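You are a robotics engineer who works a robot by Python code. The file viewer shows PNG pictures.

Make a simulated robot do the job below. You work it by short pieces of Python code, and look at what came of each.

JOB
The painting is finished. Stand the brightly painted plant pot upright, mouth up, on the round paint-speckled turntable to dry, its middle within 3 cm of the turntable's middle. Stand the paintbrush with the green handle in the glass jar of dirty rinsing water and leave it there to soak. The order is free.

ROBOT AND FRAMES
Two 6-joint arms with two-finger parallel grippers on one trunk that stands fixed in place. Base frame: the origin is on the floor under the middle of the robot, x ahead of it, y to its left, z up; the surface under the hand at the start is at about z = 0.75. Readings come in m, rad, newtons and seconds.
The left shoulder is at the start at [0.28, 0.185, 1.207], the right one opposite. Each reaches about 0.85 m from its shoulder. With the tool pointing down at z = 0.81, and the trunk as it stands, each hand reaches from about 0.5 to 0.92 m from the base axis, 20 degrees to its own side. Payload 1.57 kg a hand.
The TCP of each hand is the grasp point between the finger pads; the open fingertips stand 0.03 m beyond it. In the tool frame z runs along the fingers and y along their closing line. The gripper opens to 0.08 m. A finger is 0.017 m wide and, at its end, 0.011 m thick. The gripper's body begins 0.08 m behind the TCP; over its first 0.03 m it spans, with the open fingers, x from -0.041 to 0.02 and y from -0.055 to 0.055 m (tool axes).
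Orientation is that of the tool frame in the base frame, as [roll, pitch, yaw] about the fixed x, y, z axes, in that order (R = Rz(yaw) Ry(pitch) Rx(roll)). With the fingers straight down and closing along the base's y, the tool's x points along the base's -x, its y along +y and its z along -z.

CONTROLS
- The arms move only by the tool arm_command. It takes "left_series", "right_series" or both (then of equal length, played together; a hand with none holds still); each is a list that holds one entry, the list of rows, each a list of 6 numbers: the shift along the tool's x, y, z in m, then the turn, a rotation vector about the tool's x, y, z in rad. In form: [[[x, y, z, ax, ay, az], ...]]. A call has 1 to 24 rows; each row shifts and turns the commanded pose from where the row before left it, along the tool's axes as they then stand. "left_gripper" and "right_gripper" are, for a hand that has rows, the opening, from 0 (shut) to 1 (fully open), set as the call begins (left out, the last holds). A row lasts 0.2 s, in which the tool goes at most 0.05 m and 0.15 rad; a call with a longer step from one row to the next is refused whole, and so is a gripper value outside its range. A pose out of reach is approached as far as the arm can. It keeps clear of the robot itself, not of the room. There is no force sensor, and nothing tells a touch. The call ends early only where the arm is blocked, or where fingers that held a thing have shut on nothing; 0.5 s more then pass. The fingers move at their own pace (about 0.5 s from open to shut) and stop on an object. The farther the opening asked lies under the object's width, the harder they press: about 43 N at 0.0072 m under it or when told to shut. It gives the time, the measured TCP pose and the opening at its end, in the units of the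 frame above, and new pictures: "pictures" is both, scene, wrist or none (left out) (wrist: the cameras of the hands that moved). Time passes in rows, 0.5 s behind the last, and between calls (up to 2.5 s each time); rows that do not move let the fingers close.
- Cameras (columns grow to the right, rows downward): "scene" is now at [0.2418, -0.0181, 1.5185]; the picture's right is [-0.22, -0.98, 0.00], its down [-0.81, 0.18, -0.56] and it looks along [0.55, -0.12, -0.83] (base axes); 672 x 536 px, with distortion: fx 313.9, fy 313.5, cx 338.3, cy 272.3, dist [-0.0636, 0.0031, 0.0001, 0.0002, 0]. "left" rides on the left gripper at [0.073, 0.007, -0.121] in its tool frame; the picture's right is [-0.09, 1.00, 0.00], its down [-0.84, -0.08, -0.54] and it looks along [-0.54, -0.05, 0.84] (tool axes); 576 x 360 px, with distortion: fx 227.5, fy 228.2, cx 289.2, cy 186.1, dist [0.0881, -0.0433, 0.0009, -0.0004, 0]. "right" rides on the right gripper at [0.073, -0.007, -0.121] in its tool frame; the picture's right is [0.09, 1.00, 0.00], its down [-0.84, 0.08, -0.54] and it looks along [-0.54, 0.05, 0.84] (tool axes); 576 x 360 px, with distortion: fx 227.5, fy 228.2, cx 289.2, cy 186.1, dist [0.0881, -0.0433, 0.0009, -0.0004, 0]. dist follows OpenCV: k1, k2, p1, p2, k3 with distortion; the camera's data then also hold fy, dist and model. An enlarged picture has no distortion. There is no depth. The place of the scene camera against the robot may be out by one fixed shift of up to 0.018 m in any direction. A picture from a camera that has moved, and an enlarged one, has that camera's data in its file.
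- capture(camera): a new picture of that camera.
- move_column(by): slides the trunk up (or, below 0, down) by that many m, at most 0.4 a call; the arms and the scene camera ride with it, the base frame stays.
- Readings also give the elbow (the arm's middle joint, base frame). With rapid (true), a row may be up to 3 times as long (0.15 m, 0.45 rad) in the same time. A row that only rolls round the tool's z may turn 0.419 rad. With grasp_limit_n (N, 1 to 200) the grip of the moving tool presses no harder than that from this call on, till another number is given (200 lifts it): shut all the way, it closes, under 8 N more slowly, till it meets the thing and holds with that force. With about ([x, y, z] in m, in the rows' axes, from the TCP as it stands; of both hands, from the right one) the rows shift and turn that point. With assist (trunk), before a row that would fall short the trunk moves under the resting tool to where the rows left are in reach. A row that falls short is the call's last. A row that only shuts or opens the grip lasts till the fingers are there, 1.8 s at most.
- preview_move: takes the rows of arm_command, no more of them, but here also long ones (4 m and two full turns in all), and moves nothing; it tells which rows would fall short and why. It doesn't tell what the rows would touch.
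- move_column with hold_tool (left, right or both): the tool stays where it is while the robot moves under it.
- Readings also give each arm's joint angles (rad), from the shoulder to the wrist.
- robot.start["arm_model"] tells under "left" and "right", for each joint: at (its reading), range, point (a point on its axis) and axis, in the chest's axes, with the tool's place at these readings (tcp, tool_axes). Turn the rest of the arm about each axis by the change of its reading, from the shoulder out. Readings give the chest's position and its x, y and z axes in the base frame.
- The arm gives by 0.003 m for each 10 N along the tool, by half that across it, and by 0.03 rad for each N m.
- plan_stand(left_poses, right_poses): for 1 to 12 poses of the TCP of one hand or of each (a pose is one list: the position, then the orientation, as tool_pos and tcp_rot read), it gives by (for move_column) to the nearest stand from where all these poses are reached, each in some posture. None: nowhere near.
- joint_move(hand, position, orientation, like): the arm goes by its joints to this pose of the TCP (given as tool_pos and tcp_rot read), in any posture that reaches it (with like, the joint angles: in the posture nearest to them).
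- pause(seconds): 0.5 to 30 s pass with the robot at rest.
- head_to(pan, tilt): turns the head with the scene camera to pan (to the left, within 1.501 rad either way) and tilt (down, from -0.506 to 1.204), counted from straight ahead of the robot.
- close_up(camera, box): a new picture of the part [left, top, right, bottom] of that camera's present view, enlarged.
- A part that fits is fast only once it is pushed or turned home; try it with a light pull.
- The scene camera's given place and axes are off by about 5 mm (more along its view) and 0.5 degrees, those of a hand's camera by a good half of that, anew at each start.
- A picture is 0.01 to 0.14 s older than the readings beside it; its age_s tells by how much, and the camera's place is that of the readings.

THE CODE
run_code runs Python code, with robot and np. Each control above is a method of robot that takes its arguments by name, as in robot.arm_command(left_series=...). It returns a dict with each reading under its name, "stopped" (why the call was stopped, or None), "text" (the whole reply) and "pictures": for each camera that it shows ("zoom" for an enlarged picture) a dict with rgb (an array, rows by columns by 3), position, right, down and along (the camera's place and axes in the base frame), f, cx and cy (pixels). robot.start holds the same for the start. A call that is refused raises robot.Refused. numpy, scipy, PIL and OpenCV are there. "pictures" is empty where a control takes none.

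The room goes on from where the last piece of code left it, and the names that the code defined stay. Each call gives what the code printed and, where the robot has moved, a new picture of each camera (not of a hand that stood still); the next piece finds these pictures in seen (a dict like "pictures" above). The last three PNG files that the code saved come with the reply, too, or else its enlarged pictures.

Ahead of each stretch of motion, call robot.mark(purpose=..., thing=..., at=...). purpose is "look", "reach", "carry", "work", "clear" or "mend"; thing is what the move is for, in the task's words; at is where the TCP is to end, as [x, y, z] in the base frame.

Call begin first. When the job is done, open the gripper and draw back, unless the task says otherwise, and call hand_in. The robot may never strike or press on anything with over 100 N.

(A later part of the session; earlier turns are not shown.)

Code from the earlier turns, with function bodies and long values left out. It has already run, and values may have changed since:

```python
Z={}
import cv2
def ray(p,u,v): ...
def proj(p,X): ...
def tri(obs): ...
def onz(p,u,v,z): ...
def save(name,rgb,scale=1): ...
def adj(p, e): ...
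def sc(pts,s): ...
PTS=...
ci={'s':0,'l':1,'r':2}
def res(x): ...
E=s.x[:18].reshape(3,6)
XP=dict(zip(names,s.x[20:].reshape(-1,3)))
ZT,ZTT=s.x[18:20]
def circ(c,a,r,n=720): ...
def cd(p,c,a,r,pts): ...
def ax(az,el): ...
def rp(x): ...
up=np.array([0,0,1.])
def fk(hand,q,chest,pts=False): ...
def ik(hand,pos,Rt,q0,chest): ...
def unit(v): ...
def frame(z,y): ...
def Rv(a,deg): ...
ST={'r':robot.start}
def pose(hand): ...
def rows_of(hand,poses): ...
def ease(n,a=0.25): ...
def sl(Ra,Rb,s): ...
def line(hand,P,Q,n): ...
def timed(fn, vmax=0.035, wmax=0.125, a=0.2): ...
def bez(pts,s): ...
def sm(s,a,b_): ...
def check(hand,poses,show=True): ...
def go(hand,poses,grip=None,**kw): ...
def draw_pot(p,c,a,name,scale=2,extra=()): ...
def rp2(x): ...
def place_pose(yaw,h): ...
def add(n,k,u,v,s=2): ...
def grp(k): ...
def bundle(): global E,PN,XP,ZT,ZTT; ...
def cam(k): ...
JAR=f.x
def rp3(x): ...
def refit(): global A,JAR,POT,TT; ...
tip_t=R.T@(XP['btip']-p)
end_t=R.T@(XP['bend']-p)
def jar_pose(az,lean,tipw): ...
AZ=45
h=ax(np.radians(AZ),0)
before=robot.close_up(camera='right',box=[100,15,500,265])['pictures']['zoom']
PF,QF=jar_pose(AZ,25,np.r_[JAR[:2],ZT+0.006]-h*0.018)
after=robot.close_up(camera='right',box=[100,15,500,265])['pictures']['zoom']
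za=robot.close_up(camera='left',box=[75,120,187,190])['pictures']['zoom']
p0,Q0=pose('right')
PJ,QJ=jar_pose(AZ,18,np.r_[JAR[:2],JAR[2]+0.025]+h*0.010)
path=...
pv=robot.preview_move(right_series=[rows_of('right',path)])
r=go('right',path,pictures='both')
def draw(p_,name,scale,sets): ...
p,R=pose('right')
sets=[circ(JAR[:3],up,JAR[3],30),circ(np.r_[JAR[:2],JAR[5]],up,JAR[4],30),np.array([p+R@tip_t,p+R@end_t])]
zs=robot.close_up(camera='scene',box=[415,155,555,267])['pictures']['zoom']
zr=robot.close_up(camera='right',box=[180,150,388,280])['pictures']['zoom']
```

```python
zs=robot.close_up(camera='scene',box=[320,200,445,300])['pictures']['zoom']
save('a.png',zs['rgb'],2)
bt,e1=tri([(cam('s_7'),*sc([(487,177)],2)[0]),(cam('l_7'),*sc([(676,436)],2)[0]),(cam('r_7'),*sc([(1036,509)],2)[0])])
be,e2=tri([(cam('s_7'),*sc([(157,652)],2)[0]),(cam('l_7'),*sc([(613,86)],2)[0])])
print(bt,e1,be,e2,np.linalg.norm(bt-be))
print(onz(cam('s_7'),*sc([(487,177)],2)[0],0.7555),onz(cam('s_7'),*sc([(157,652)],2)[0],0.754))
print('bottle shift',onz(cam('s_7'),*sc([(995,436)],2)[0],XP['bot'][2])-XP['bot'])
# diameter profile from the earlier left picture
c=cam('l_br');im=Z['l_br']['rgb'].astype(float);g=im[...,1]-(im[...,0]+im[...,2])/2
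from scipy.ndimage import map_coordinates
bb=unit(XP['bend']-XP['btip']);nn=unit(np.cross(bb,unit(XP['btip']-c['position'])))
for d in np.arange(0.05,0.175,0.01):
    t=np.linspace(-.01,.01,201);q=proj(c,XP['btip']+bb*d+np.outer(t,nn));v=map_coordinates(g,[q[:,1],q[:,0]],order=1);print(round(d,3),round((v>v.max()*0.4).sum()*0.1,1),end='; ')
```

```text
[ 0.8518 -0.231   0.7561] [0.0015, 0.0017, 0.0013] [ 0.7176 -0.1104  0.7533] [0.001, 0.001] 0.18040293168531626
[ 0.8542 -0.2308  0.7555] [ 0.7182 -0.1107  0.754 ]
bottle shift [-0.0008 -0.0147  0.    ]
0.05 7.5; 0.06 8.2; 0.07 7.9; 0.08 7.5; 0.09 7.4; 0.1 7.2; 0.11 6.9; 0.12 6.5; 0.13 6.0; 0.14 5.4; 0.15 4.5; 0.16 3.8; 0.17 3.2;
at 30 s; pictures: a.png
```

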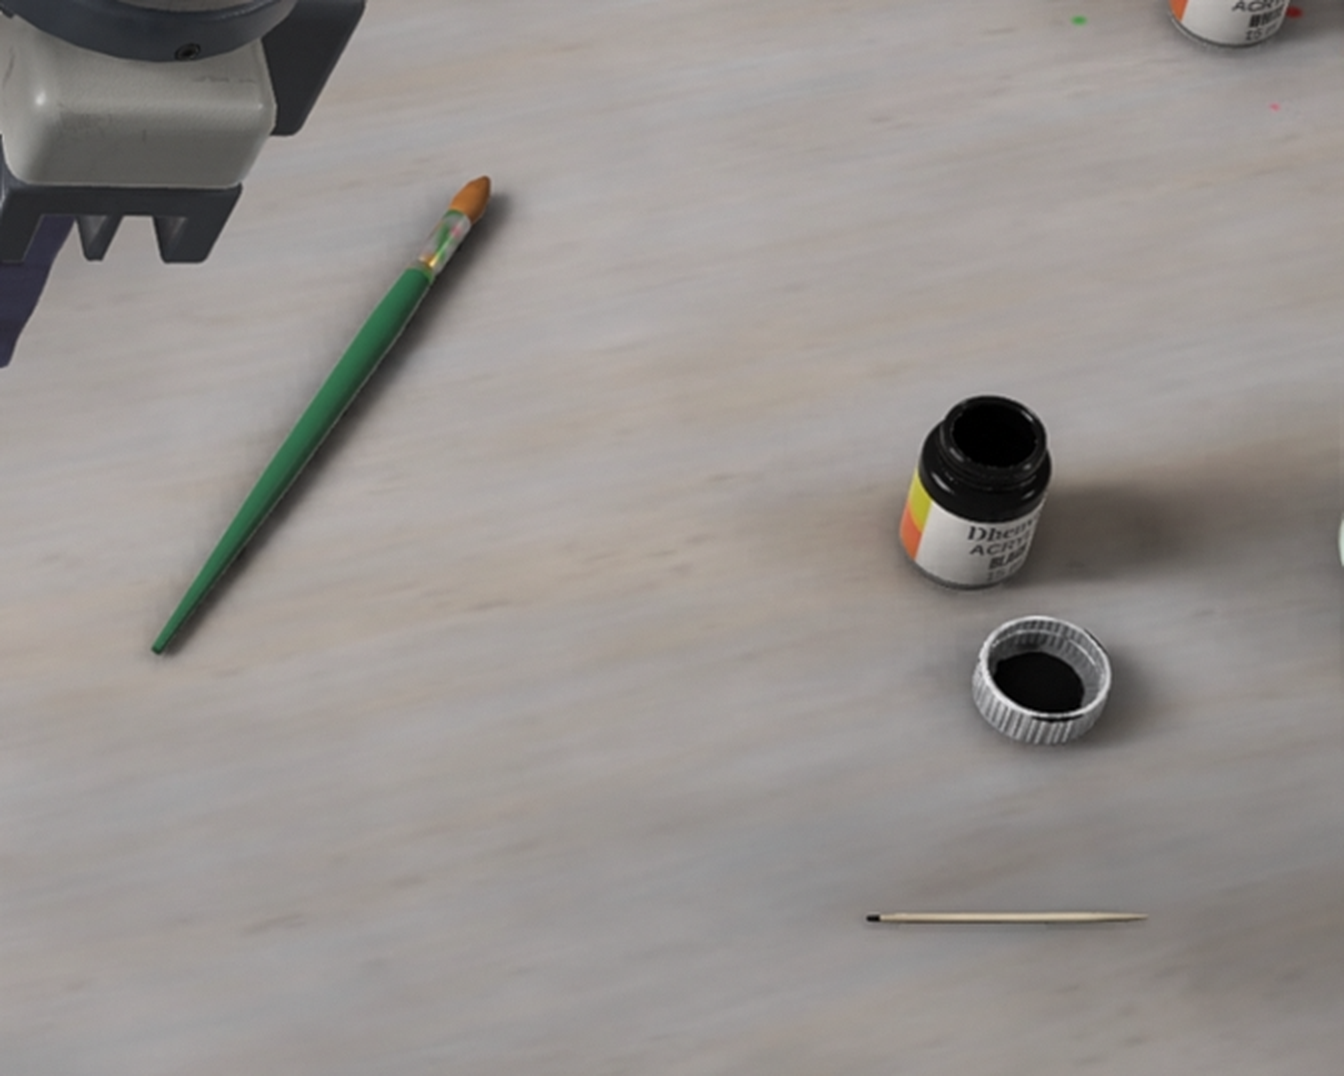

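```python
bt=np.array([0.853,-0.231,0.7555]);be=np.array([0.718,-0.1105,0.754])
b=unit((bt-be)*[1,1,0]);Rb=frame(-up,np.cross(-up,-b))
Pb=bt-b*0.098;Pb[2]=ZT+0.027;HB=Pb+up*0.028
ST['r']=r
p0,Q0=pose('right')
path=timed(lambda s:(bez([p0,HB+[-0.02,0.02,0.10],HB+up*0.06,HB],s),sl(Q0,Rb,sm(s,-0.15,0.9)/1.0 if s>0.9 else (sm(s,-0.15,0.9)-sm(0,-0.15,0.9))/(1-sm(0,-0.15,0.9)))),vmax=0.04,wmax=0.135,a=0.2)
check('right',path)
robot.mark(purpose='mend',thing='paintbrush with the green handle',at=Pb.tolist())
assert 'every row is in reach' in robot.preview_move(right_series=[rows_of('right',path)])['text']
r=go('right',path,grip=0.4,pictures='both')
Z['r_8']=robot.close_up(camera='right',box=[100,15,500,265])['pictures']['zoom']
Z['l_8']=robot.close_up(camera='left',box=[30,200,158,280])['pictures']['zoom']
Z['s_8']=robot.close_up(camera='scene',box=[305,185,415,273])['pictures']['zoom']
for k in ('r_8','l_8','s_8'):
    save(k+'.png',Z[k]['rgb'],2)
    print(k,((proj(adj(Z[k],E[ci[k[0]]]),[bt,be])+.5)*2-.5).round(1).tolist())
```

```text
[ 0.67  -0.068  0.942] [-0.16  0.42  0.    2.15  0.61  0.42  1.16] 0.0 wrist [ 0.631 -0.128  1.156]
[ 0.692 -0.088  0.932] [-0.11  0.5   0.    2.05  0.54  0.47  1.11] 0.0 wrist [ 0.658 -0.144  1.147]
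[ 0.716 -0.108  0.919] [-0.07  0.58  0.    1.93  0.43  0.53  1.06] 0.0 wrist [ 0.689 -0.158  1.137]
[ 0.733 -0.123  0.907] [-0.05  0.65  0.    1.83  0.34  0.59  1.01] 0.0 wrist [ 0.714 -0.165  1.127]
[ 0.747 -0.135  0.895] [-0.04  0.71  0.    1.75  0.25  0.63  0.96] 0.0 wrist [ 0.733 -0.169  1.117]
[ 0.758 -0.145  0.883] [-0.03  0.77  0.    1.67  0.18  0.66  0.91] 0.0 wrist [ 0.75  -0.17   1.106]
[ 0.767 -0.154  0.868] [-0.03  0.83  0.    1.61  0.1   0.69  0.85] 0.0 wrist [ 0.763 -0.169  1.093]
[ 0.775 -0.161  0.849] [-0.04  0.9   0.    1.55  0.03  0.69  0.8 ] 0.0 wrist [ 0.774 -0.166  1.073]
[ 0.78  -0.165  0.819] [-0.04  0.97  0.    1.5   0.    0.66  0.77] 0.0 wrist [ 0.78  -0.165  1.044]
[ 0.78  -0.166  0.805] [-0.04  1.01  0.    1.49  0.    0.64  0.77] 0.0 wrist [ 0.78  -0.166  1.03 ]
10 max 0.033762035230340534 0.1232954887284055
every row is in reach
stopped None pos [ 0.7791 -0.1674  0.8061] err [-0.0008 -0.0017  0.0006] [0.0025 0.0004 0.0001] grip 0.0321 q [-0.035, 1.004, 0.0, 1.497, 0.002, 0.642, 0.764] chest [0.2809, -0.0001, 1.0965]
r_8 [[531.2, 631.5], [599.6, 1.1]]
l_8 [[638.0, 566.7], [547.4, 77.4]]
s_8 [[737.4, 384.0], [358.6, 922.8]]
at 32 s; pictures: scene, right, r_8.png, l_8.png, s_8.png
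```

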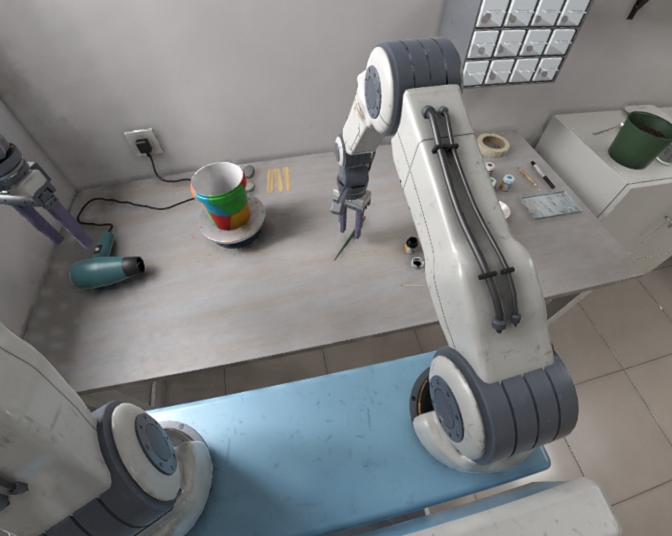

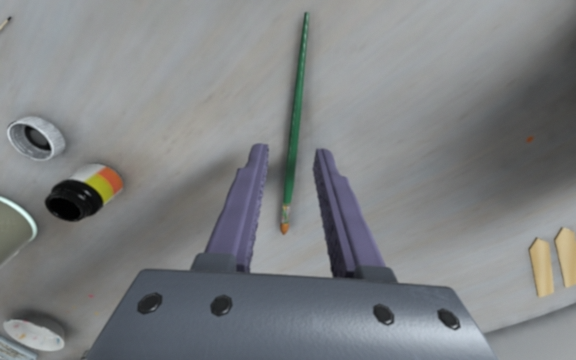

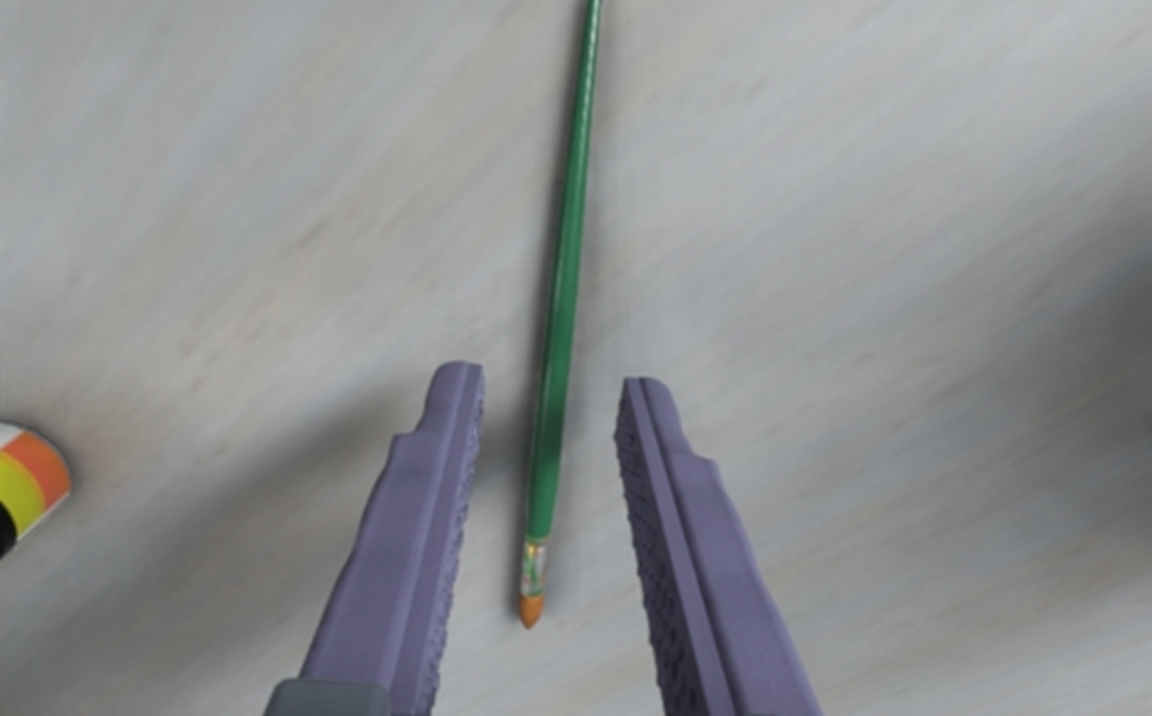

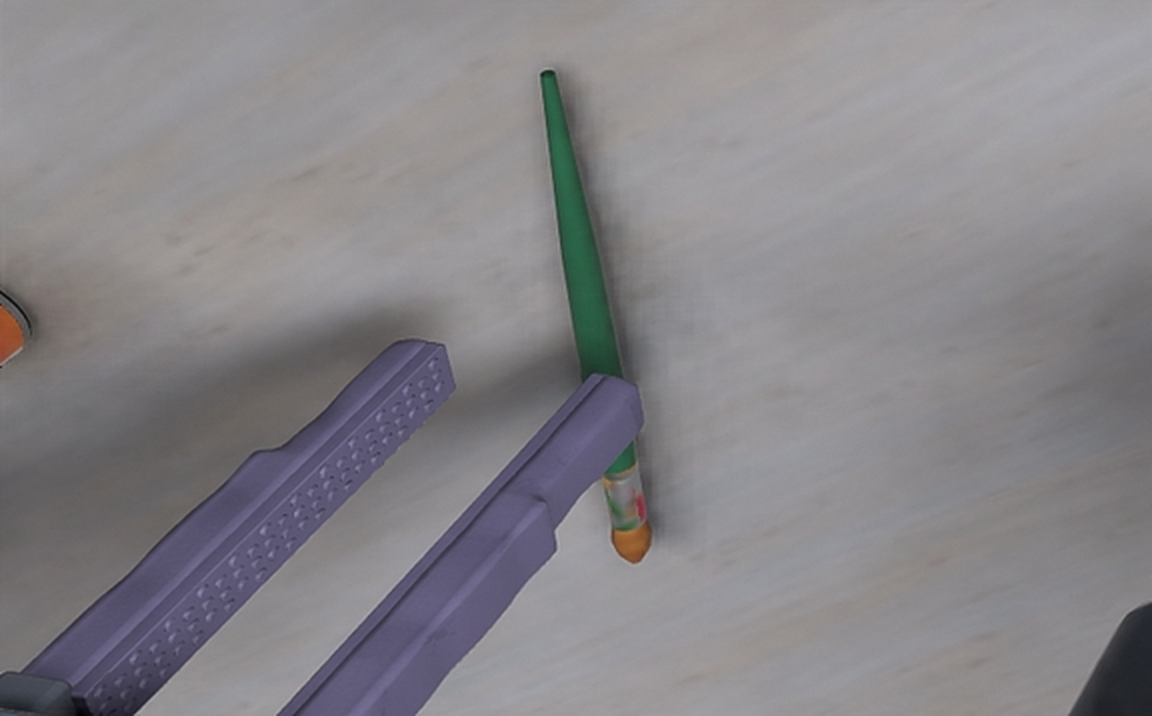

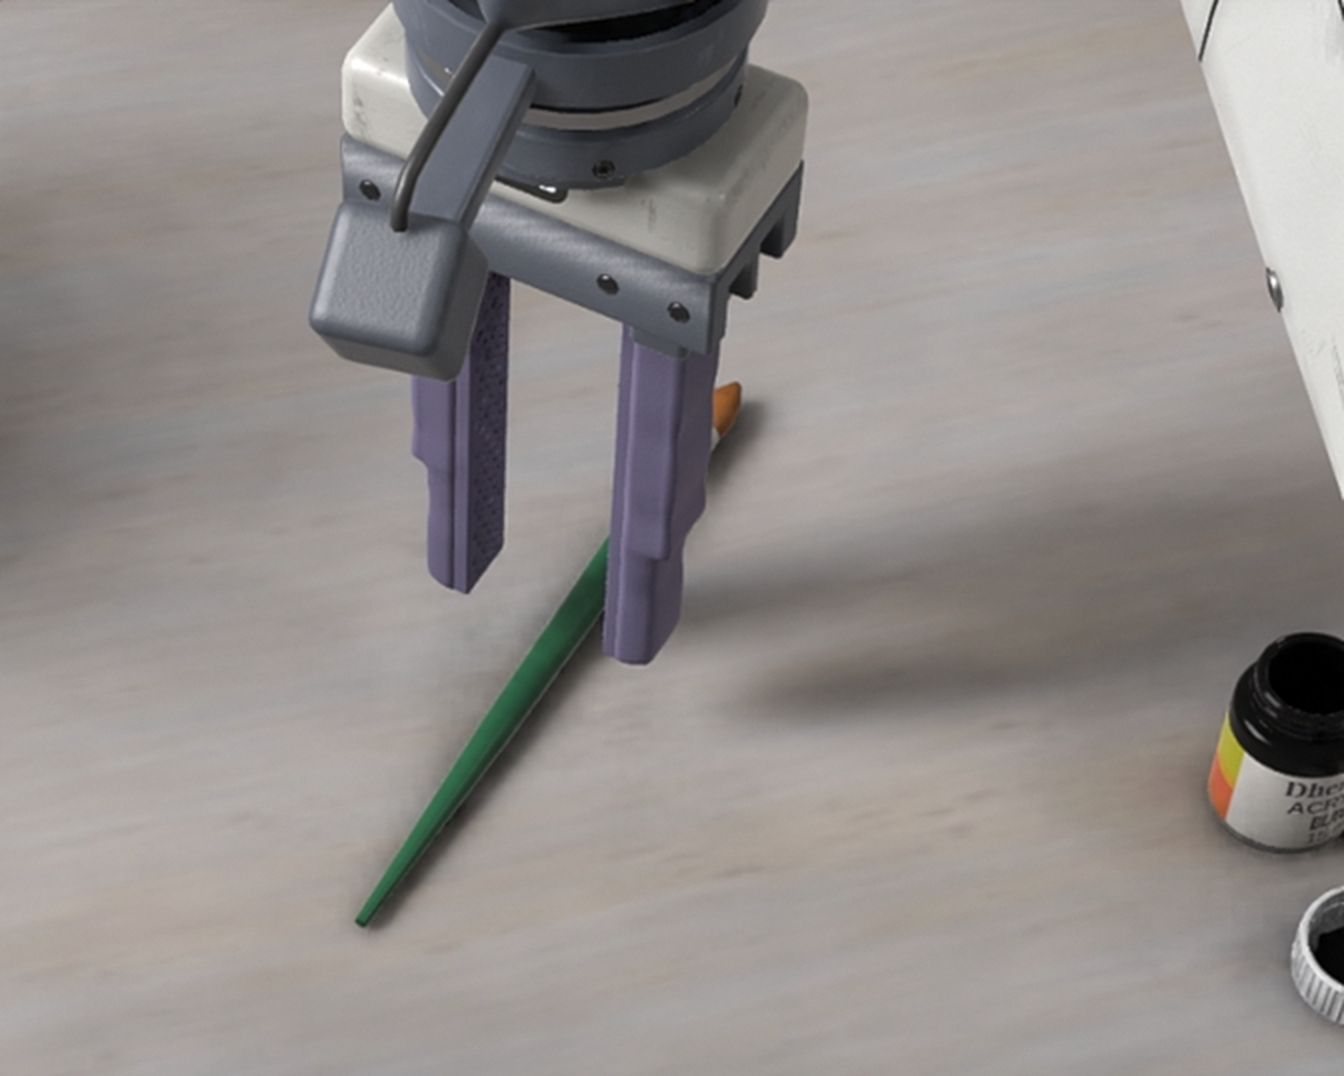

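```python
def grp(k):
    g=k[2] if k[2].isdigit() else '0'
    return k[0]+g
Z['r_8b']=robot.close_up(camera='right',box=[200,0,408,130])['pictures']['zoom']
im=Z['r_8b']['rgb'].astype(float);g=im[...,1]-(im[...,0]+im[...,2])/2
ys,xs=np.nonzero(g>12);v=ys.min();u=xs[ys<v+4].mean();print('end px',u,v)
add('e2','r_8b',u,v,1)
for n,u,v in (('e1',529,629),('f3',483,365),('f4',625,377.5),('f5',615,430)): add(n,'r_8',u,v)
for n,u,v in (('e1',635,563),('e2',547.5,74),('f3',445,345),('f4',594,373)): add(n,'l_8',u,v)
for n,u,v in (('e1',738,382),('e2',361,923),('f3',604,655),('f4',468,593),('f5',503,545)): add(n,'s_8',u,v)
bundle();refit()
p,R=pose('right')
for n in('f3','f4','f5','e1','e2'): print(n,XP[n],R.T@(XP[n]-p),'above table',round(XP[n][2]-ZT,4))
save('a.png',Z['r_8b']['rgb'],1.5)
```

```text
end px 295.3 34
[[-0.0002 -0.0054 -0.0019 -0.0071 -0.0023 -0.0019]
 [ 0.0012  0.0014  0.0001 -0.0049  0.0025  0.001 ]
 [-0.0004  0.0005  0.0022 -0.0021 -0.0002  0.0004]] ZT,ZTT 0.7508736841953189 0.8063008048979915 rms 0.34714855477027606 sd [0.0019 0.0019]
{'l0': array([ 0.0002, -0.0003,  0.0003,  0.0002,  0.0002,  0.0009]), 'l2': array([ 0.    , -0.0001, -0.0004, -0.0002,  0.0001, -0.0004]), 'l3': array([-0.0001,  0.0003,  0.0002,  0.0003,  0.0003, -0.    ]), 'l6': array([ 0.0001,  0.0003,  0.0001, -0.0007,  0.0002, -0.0002]), 'l8': array([-0.0001, -0.0001, -0.0002, -0.0003, -0.0005,  0.    ]), 'r0': array([-0.0001,  0.0003,  0.0003, -0.0007, -0.001 ,  0.0004]), 'r2': array([ 0.0002, -0.0002, -0.0002,  0.0004,  0.001 , -0.0009]), 'r6': array([-0.0002, -0.0002, -0.0001,  0.    ,  0.    ,  0.    ]), 'r8': array([ 0.0001,  0.0002,  0.0001, -0.0001, -0.    ,  0.0005]), 's0': array([-0.0001, -0.0002, -0.0002,  0.0003, -0.0002,  0.    ]), 's2': array([ 0., -0.,  0., -0.,  0., -0.]), 's3':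 array([-0.    ,  0.    ,  0.0001,  0.0002,  0.    ,  0.0002]), 's6': array([ 0.0001,  0.    , -0.    , -0.0001,  0.0003,  0.    ]), 's8': array([-0.0001,  0.0001,  0.0001, -0.0007, -0.0003, -0.0004])}
btip [ 0.6951 -0.0226  0.7561]
bend [0.6257 0.143  0.7544]
bot [ 0.7111 -0.3013  0.7932]
cap [ 0.6611 -0.3174  0.762 ]
tt [0.8846 0.1354 0.0898]
jar [ 0.676  -0.435   0.8248  0.0268  0.0298  0.7548] 1.6997853117237245
pot [ 0.7156 -0.1378  0.8204  0.9897  0.1386  0.0613  0.1274  0.051   0.0222
  0.0653] 1.2139064810321163
f3 [ 0.7601 -0.174   0.7772] [ 0.0097 -0.0176  0.0289] above table 0.0263
f4 [ 0.7829 -0.1487  0.7776] [0.0096 0.0164 0.0285] above table 0.0268
f5 [ 0.791  -0.158   0.7822] [-0.0027  0.0149  0.0239] above table 0.0313
e1 [ 0.8506 -0.2298  0.7573] [-0.095   0.0009  0.0486] above table 0.0064
e2 [ 0.7168 -0.1105  0.7544] [0.0842 0.0009 0.0519] above table 0.0035
at 32 s; pictures: a.png
```

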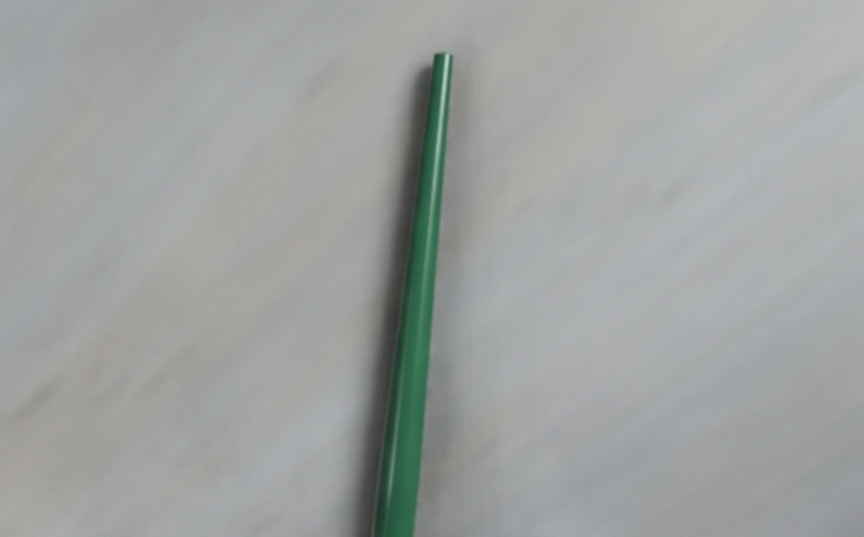

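```python
PTS.pop('f5')
p,R=pose('right')
Pb=p+R@np.array([0.003,0.0012,0])-up*0.0275
robot.mark(purpose='mend',thing='paintbrush with the green handle',at=Pb.tolist())
r=go('right',[(p+(Pb-p)*s,R) for s in (0.25,0.62,0.88,1.0)])
r=robot.arm_command(right_series=[[[0]*6]],right_gripper=0.0,grasp_limit_n=12,pictures='both');ST['r']=r
print(r['stopped'],r['right_grip_width'],r['right_tool_pos'])
Z['r_9']=robot.close_up(camera='right',box=[100,15,500,265])['pictures']['zoom']
Z['l_9']=robot.close_up(camera='left',box=[30,200,158,280])['pictures']['zoom']
Z['s_9']=robot.close_up(camera='scene',box=[305,185,415,273])['pictures']['zoom']
for k in ('r_9','l_9','s_9'): save(k+'.png',Z[k]['rgb'],2)
for k in ('l_8','s_8'): print(k,((proj(cam(k),[XP['f3']+Pb-p+R[:,1]*0.0125,XP['f4']+Pb-p-R[:,1]*0.0125])+.5)*2-.5).round(1).tolist())
```

```text
stopped None pos [ 0.7787 -0.1638  0.7812] err [0.001  0.0007 0.0026] [-0.0034 -0.0023 -0.002 ] grip 0.0321 q [-0.042, 1.063, 0.0, 1.478, 0.0, 0.6, 0.773] chest [0.2808, -0.0001, 1.0966]
None 0.007 [0.7788, -0.1634, 0.7812]
l_8 [[581.1, 269.2], [618.0, 278.0]]
s_8 [[539.1, 718.9], [504.3, 702.2]]
at 36 s; pictures: scene, right, r_9.png, l_9.png, s_9.png
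```

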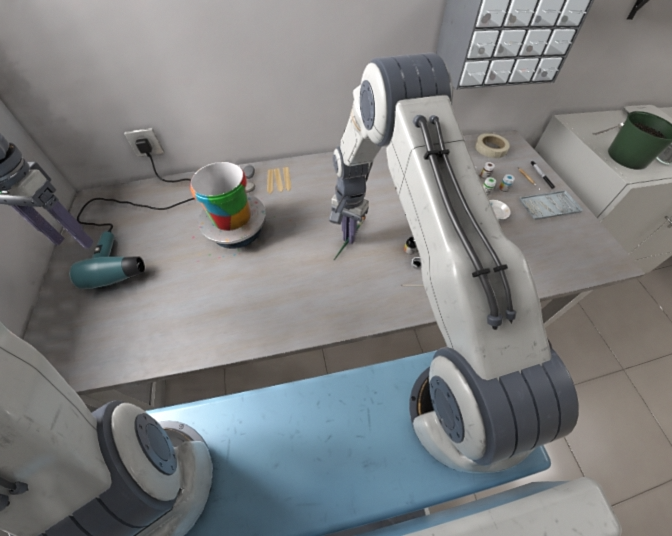

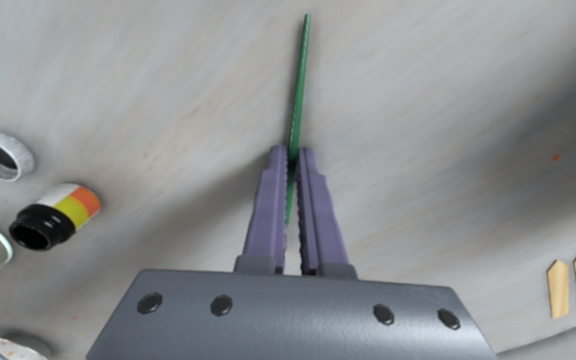

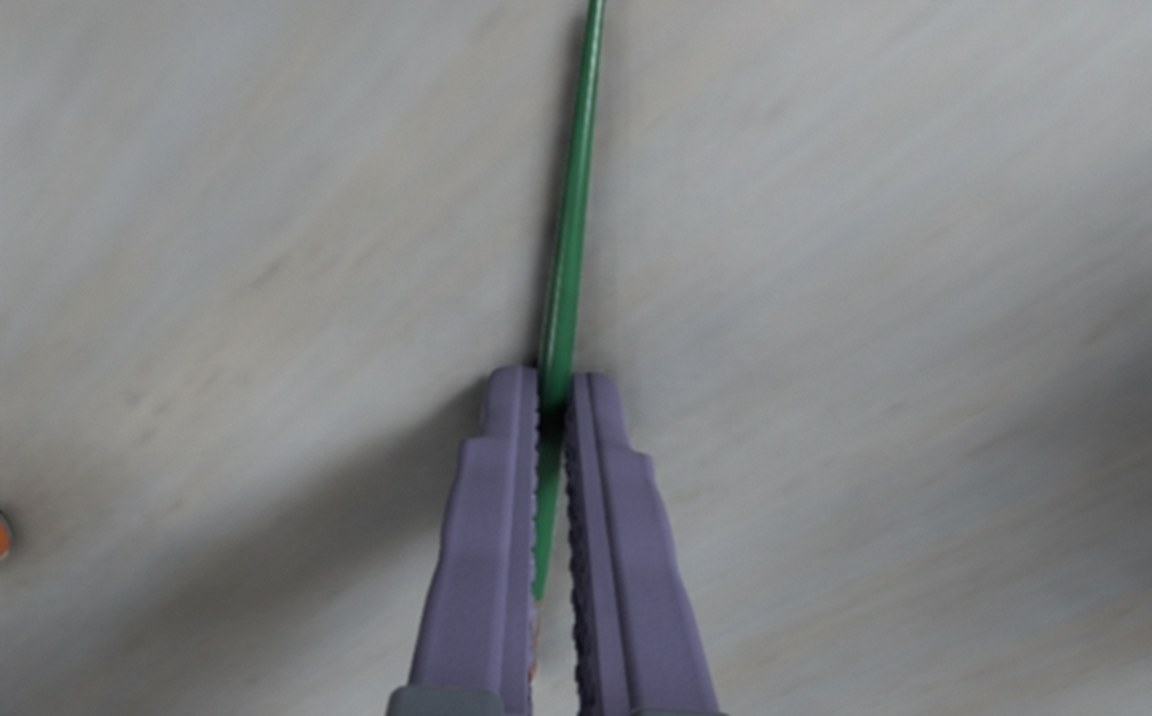

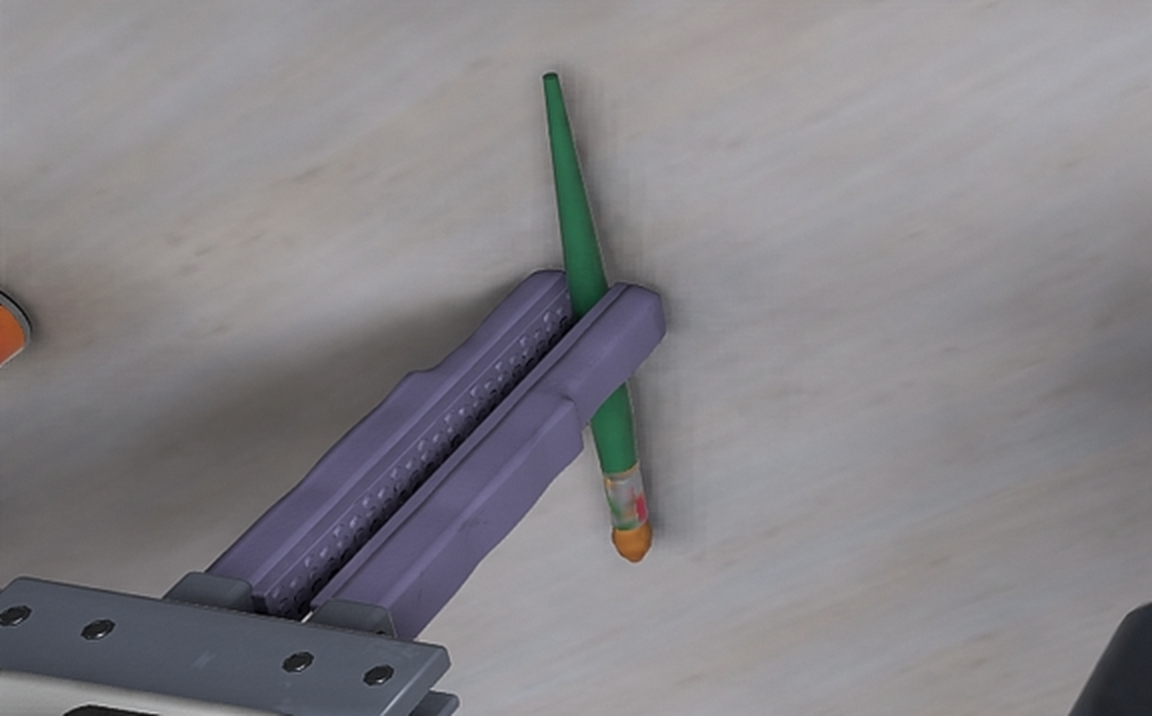

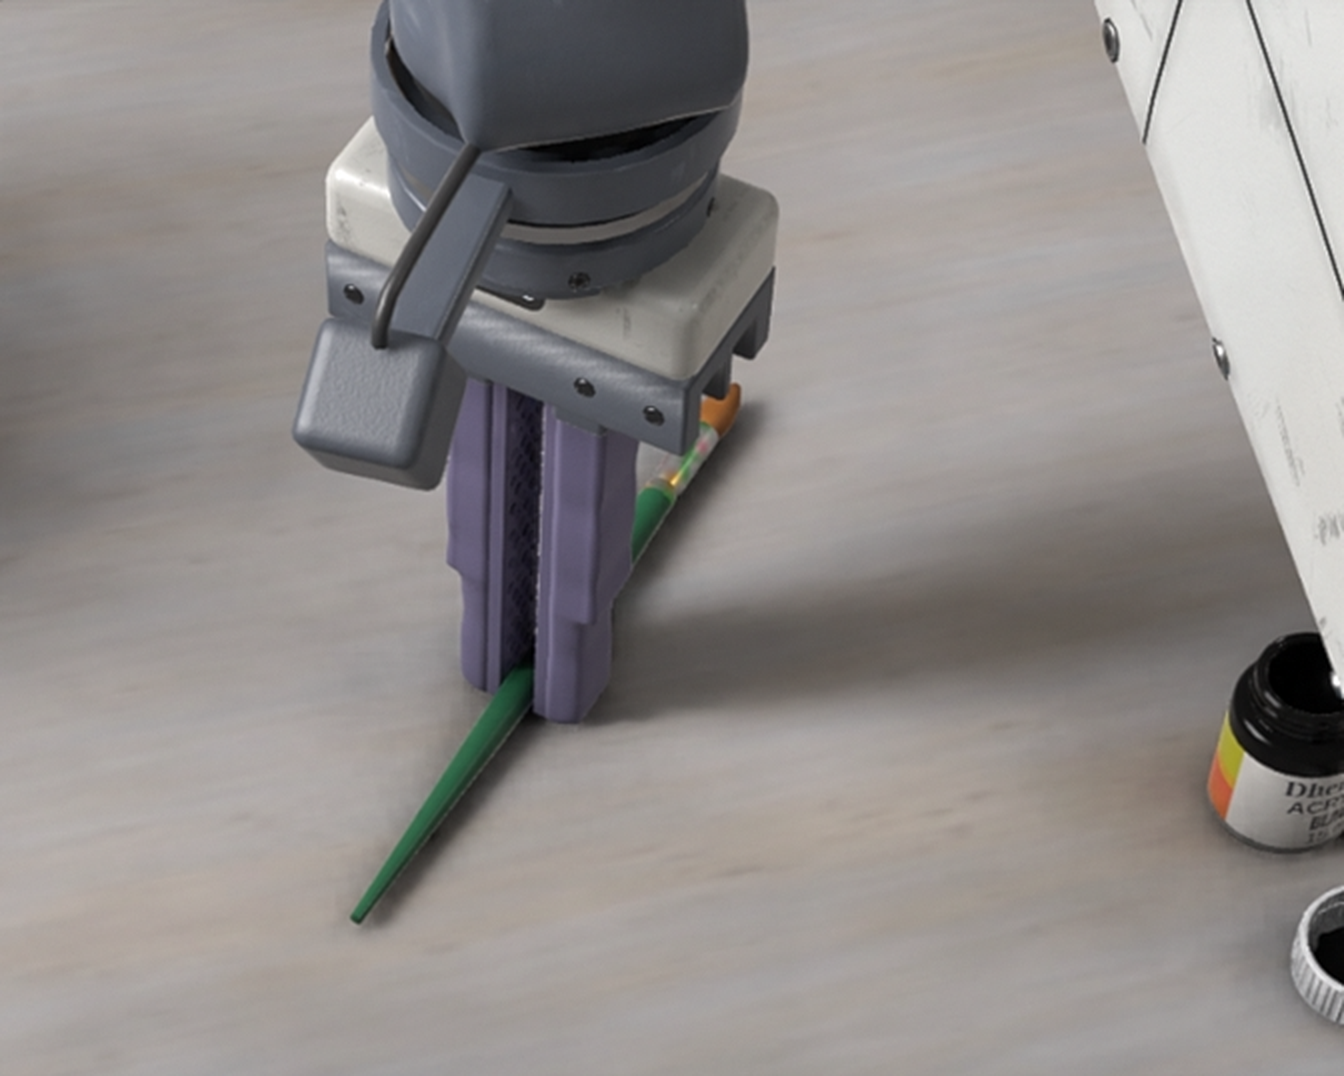

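```python
p,R=pose('right')
tip_t=R.T@(XP['e1']-p);end_t=R.T@(XP['e2']-p);print(tip_t,end_t);tip_t[1]=end_t[1]=0
AZ=45;h=ax(np.radians(AZ),0)
PJ,QJ=jar_pose(AZ,18,np.r_[JAR[:2],JAR[2]+0.027]+h*0.010)
PF,QF=jar_pose(AZ,22,np.r_[JAR[:2],ZT+0.006]-h*0.016)
p0,Q0=p,R
path=timed(lambda s:(bez([p0,p0+[0,0,0.15],PJ+[0.04,0.11,0.04],PJ],s),sl(Q0,QJ,sm(s,0.05,1.0))),vmax=0.03,wmax=0.125,a=0.15)
check('right',path)
print(np.array([P+Q@tip_t for P,Q in path]).round(3))
```

```text
[-0.0978 -0.0016  0.0239] [ 0.0814 -0.0019  0.0268]
[ 0.779 -0.164  0.789] [-0.04  1.04  0.    1.49 -0.    0.62  0.77] 0.0 wrist [ 0.779 -0.163  1.014]
[ 0.778 -0.165  0.807] [-0.04  1.    0.    1.5   0.    0.64  0.77] 0.0 wrist [ 0.778 -0.165  1.032]
[ 0.777 -0.17   0.833] [-0.02  0.94  0.    1.53  0.04  0.68  0.74] 0.0 wrist [ 0.777 -0.176  1.058]
[ 0.773 -0.18   0.861] [0.03 0.87 0.   1.55 0.14 0.72 0.68] 0.0 wrist [ 0.773 -0.201  1.085]
[ 0.769 -0.191  0.881] [0.1  0.82 0.   1.58 0.26 0.77 0.62] 0.0 wrist [ 0.767 -0.232  1.103]
[ 0.765 -0.203  0.897] [0.16 0.79 0.   1.59 0.38 0.81 0.57] 0.0 wrist [ 0.759 -0.262  1.114]
[ 0.761 -0.214  0.909] [0.22 0.77 0.   1.61 0.48 0.85 0.52] 0.0 wrist [ 0.75  -0.291  1.12 ]
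[ 0.757 -0.225  0.919] [0.29 0.76 0.   1.63 0.58 0.89 0.49] 0.0 wrist [ 0.739 -0.32   1.123]
[ 0.753 -0.237  0.928] [0.35 0.75 0.   1.64 0.67 0.93 0.46] 0.0 wrist [ 0.727 -0.347  1.123]
[ 0.749 -0.249  0.936] [0.41 0.75 0.   1.66 0.76 0.97 0.43] 0.0 wrist [ 0.713 -0.372  1.12 ]
[ 0.745 -0.261  0.943] [0.47 0.75 0.   1.68 0.84 1.02 0.42] 0.0 wrist [ 0.698 -0.397  1.116]
[ 0.741 -0.274  0.948] [0.53 0.76 0.   1.69 0.91 1.06 0.41] 0.0 wrist [ 0.681 -0.42   1.109]
[ 0.736 -0.287  0.953] [0.59 0.77 0.   1.71 0.98 1.11 0.4 ] 0.0 wrist [ 0.664 -0.441  1.101]
[ 0.731 -0.301  0.958] [0.65 0.78 0.   1.73 1.05 1.15 0.4 ] 0.0 wrist [ 0.646 -0.461  1.092]
[ 0.726 -0.316  0.961] [0.7  0.8  0.   1.74 1.11 1.2  0.4 ] 0.0 wrist [ 0.627 -0.479  1.081]
[ 0.72  -0.333  0.963] [0.76 0.82 0.   1.75 1.17 1.24 0.42] 0.0 wrist [ 0.607 -0.497  1.069]
[ 0.713 -0.352  0.964] [0.82 0.84 0.   1.76 1.21 1.29 0.43] 0.0 wrist [ 0.587 -0.514  1.057]
[ 0.705 -0.376  0.963] [0.89 0.88 0.   1.75 1.25 1.34 0.46] 0.0 wrist [ 0.565 -0.534  1.042]
[ 0.696 -0.4    0.959] [0.95 0.92 0.   1.72 1.27 1.38 0.49] 0.0 wrist [ 0.547 -0.554  1.028]
[ 0.69  -0.416  0.955] [0.98 0.95 0.   1.68 1.25 1.4  0.51] 0.0 wrist [ 0.538 -0.569  1.021]
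[ 0.687 -0.424  0.952] [0.99 0.97 0.   1.65 1.24 1.41 0.51] 0.0 wrist [ 0.535 -0.576  1.018]
21 max 0.029402441858673845 0.12298795066166388
every row is in reach
[[ 0.852 -0.229  0.766]
 [ 0.851 -0.23   0.783]
 [ 0.848 -0.236  0.808]
 [ 0.84  -0.249  0.83 ]
 [ 0.83  -0.263  0.845]
 [ 0.819 -0.276  0.853]
 [ 0.809 -0.287  0.859]
 [ 0.799 -0.298  0.863]
 [ 0.788 -0.307  0.865]
 [ 0.778 -0.316  0.867]
 [ 0.768 -0.324  0.868]
 [ 0.758 -0.332  0.868]
 [ 0.748 -0.34   0.868]
 [ 0.739 -0.347  0.868]
 [ 0.73  -0.355  0.868]
 [ 0.721 -0.363  0.867]
 [ 0.711 -0.374  0.866]
 [ 0.701 -0.388  0.863]
 [ 0.692 -0.407  0.859]
 [ 0.686 -0.421  0.854]
 [ 0.683 -0.428  0.852]]
at 36 s; pictures: scene
```

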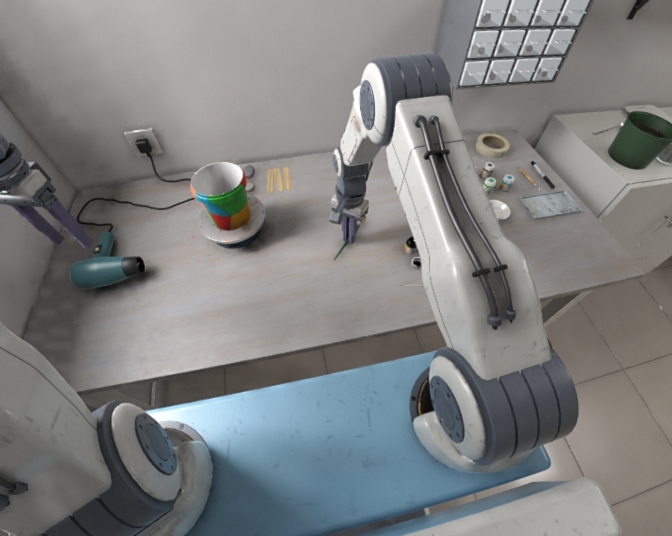

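```python
robot.mark(purpose='carry',thing='paintbrush with the green handle',at=PF.tolist())
r=go('right',path,pictures='both')
p,R=pose('right');sets=[circ(JAR[:3],up,JAR[3],30),circ(np.r_[JAR[:2],JAR[5]],up,JAR[4],30),np.array([p+R@tip_t,p+R@end_t])]
zs=robot.close_up(camera='scene',box=[415,140,575,268])['pictures']['zoom'];draw(adj(zs,E[0]),'a.png',1.5,sets)
zr=robot.close_up(camera='right',box=[100,15,500,265])['pictures']['zoom'];draw(adj(zr,E[2]),'b.png',2,sets)
```

```text
stopped None pos [ 0.6875 -0.4224  0.9485] err [ 0.0003  0.0014 -0.0038] [-0.0012 -0.0056 -0.0013] grip 0.0069 q [0.993, 0.977, 0.0, 1.649, 1.246, 1.412, 0.504] chest [0.2809, -0.0001, 1.0965]
at 40 s; pictures: scene, right, a.png, b.png
```

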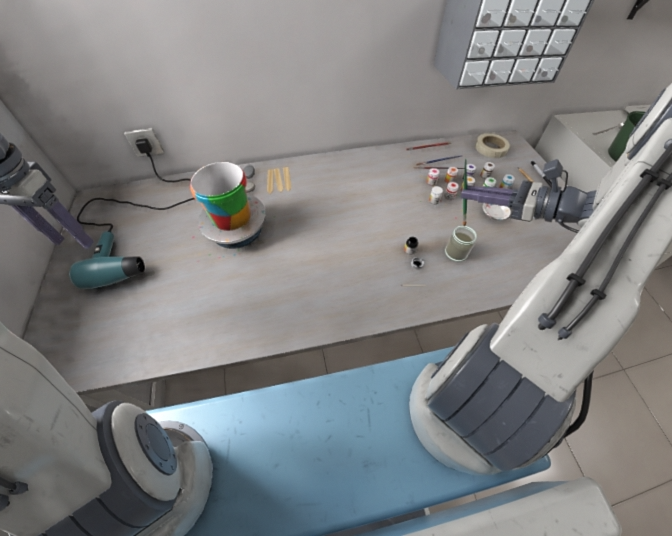

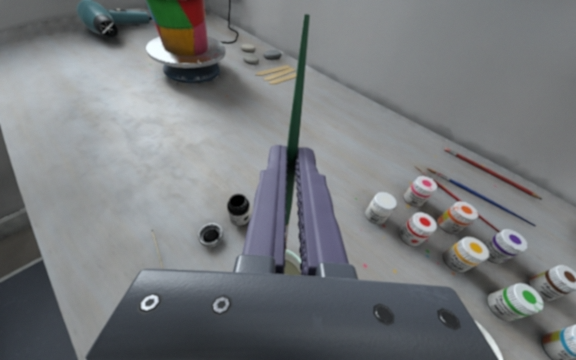

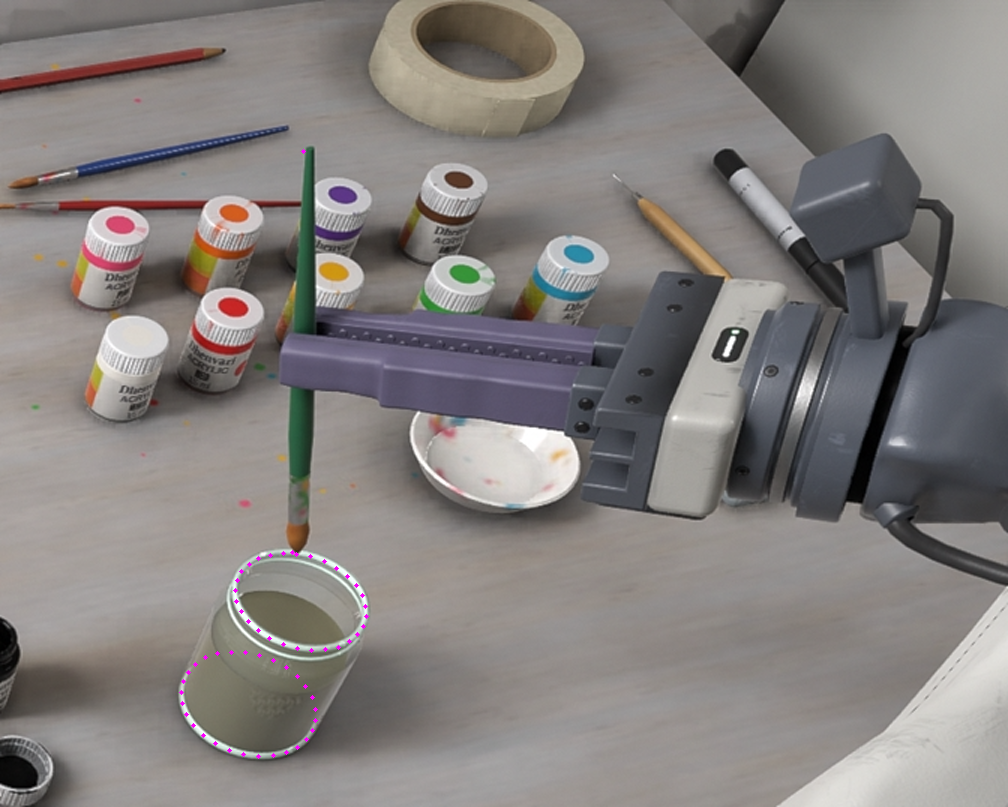

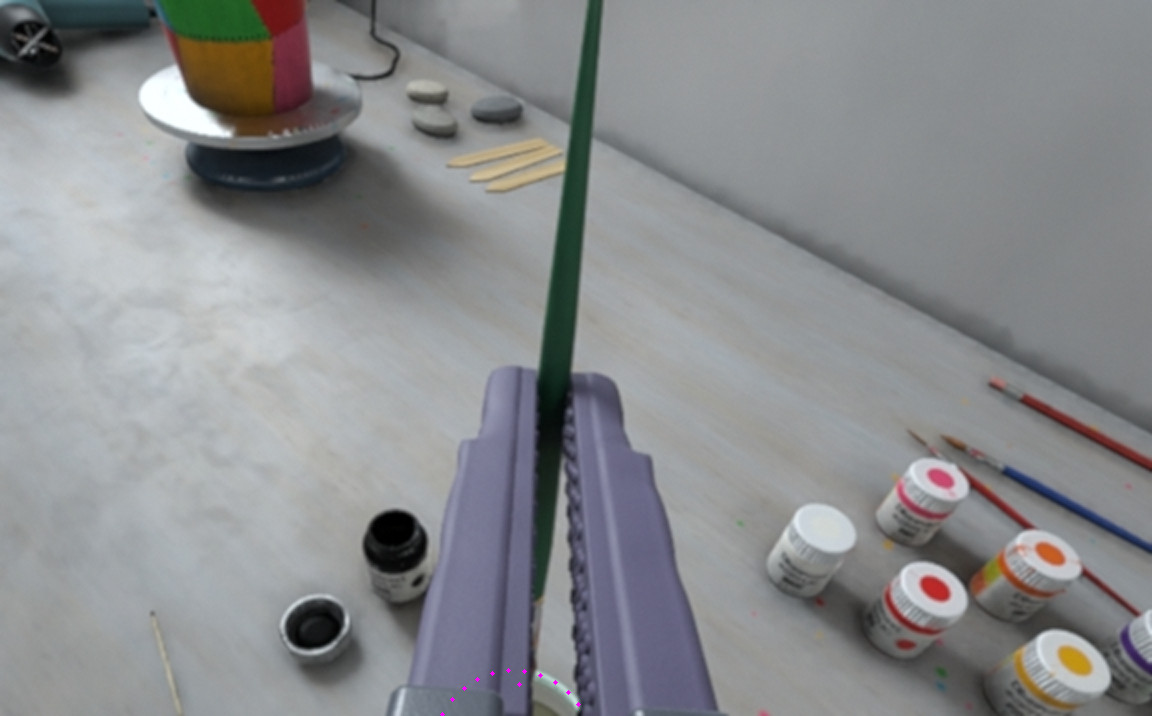

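```python
p,R=pose('right');t0=p+R@tip_t
t1=np.r_[JAR[:2],0.7585]-h*0.016
PF,QF=jar_pose(AZ,25,t1)
path=[]
for s in (0.08,0.27,0.5,0.72,0.88,0.97,1.0):
    Q=sl(R,QF,s);t=t0+(t1-t0)*s;path.append((t-Q@tip_t,Q))
    u=Q@unit(end_t-tip_t);m=t+u*(JAR[2]-t[2])/u[2];print(t.round(3),'off centre at mouth',np.linalg.norm(m[:2]-JAR[:2]).round(4))
pv=robot.preview_move(right_series=[rows_of('right',path)]);print(pv['text']);assert 'every row is in reach' in pv['text']
robot.mark(purpose='carry',thing='paintbrush with the green handle',at=PF.tolist())
r=go('right',path,pictures='both')
p,R=pose('right');sets=[circ(JAR[:3],up,JAR[3],30),circ(np.r_[JAR[:2],JAR[5]],up,JAR[4],30),np.array([p+R@tip_t,p+R@end_t])]
zs=robot.close_up(camera='scene',box=[405,170,535,274])['pictures']['zoom'];draw(adj(zs,E[0]),'a.png',1.5,sets)
```

```text
[ 0.682 -0.428  0.841] off centre at mouth 0.0039
[ 0.679 -0.432  0.824] off centre at mouth 0.0044
[ 0.674 -0.436  0.803] off centre at mouth 0.0062
[ 0.67  -0.441  0.784] off centre at mouth 0.0092
[ 0.667 -0.444  0.769] off centre at mouth 0.0122
[ 0.665 -0.446  0.761] off centre at mouth 0.0142
[ 0.665 -0.446  0.758] off centre at mouth 0.0149
every row is in reach
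stopped None pos [ 0.6757 -0.4328  0.8587] err [-0.0018  0.0007  0.0012] [-0.0012  0.0027  0.002 ] grip 0.0069 q [1.004, 1.143, 0.0, 1.567, 1.192, 1.278, 0.442] chest [0.2809, -0.0001, 1.0965]
at 42 s; pictures: scene, right, a.png
```

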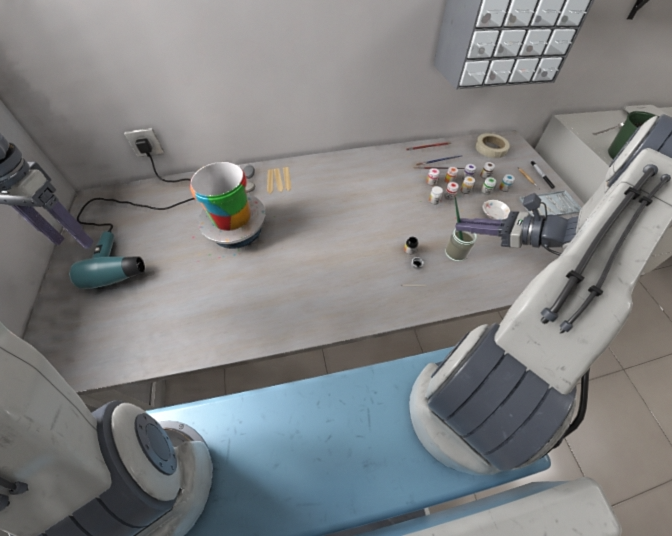

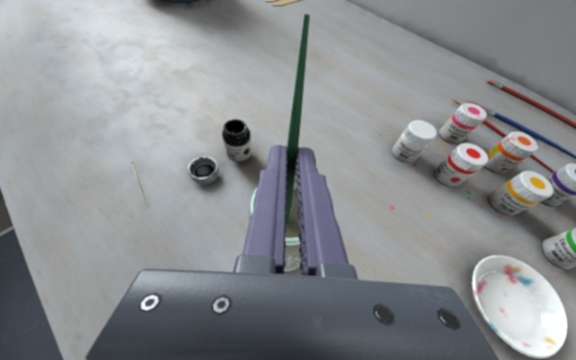

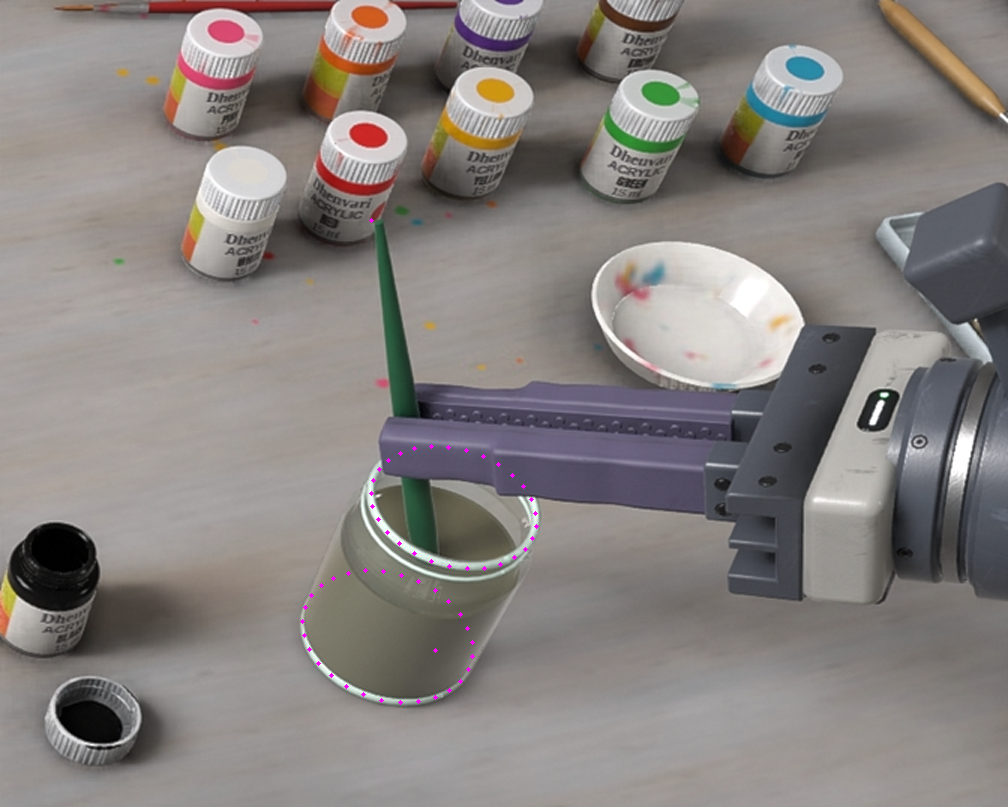

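```python
p,R=pose('right');PE=p-R[:,2]*0.085+up*0.06
path=[(bez([p,p-R[:,2]*0.05+up*0.01,PE],s),R) for s in ease(6)]
pv=robot.preview_move(right_series=[rows_of('right',path)]);print(pv['text']);assert 'every row is in reach' in pv['text']
robot.mark(purpose='clear',thing='paintbrush with the green handle',at=PE.tolist())
r=robot.arm_command(right_series=[[[0]*6]],right_gripper=0.5);ST['r']=r;print(r['stopped'],r['right_grip_width'])
assert r['right_grip_width']>0.03
r=go('right',path,grip=1.0,pictures='both')
sets=[circ(JAR[:3],up,JAR[3],30),circ(np.r_[JAR[:2],JAR[5]],up,JAR[4],30)]
zs=robot.close_up(camera='scene',box=[390,170,535,286])['pictures']['zoom'];draw(adj(zs,E[0]),'a.png',1.5,sets)
zr=robot.close_up(camera='right',box=[190,85,414,225])['pictures']['zoom'];save('b.png',zr['rgb'],2)
```

```text
every row is in reach
None 0.0399
stopped None pos [ 0.6204 -0.4886  0.9544] err [-0.0006 -0.0009  0.0008] [-0.0007  0.0007 -0.002 ] grip 0.0798 q [1.159, 0.946, 0.0, 1.553, 1.025, 1.443, 0.599] chest [0.2809, -0.0001, 1.0965]
at 44 s; pictures: scene, right, a.png, b.png
```

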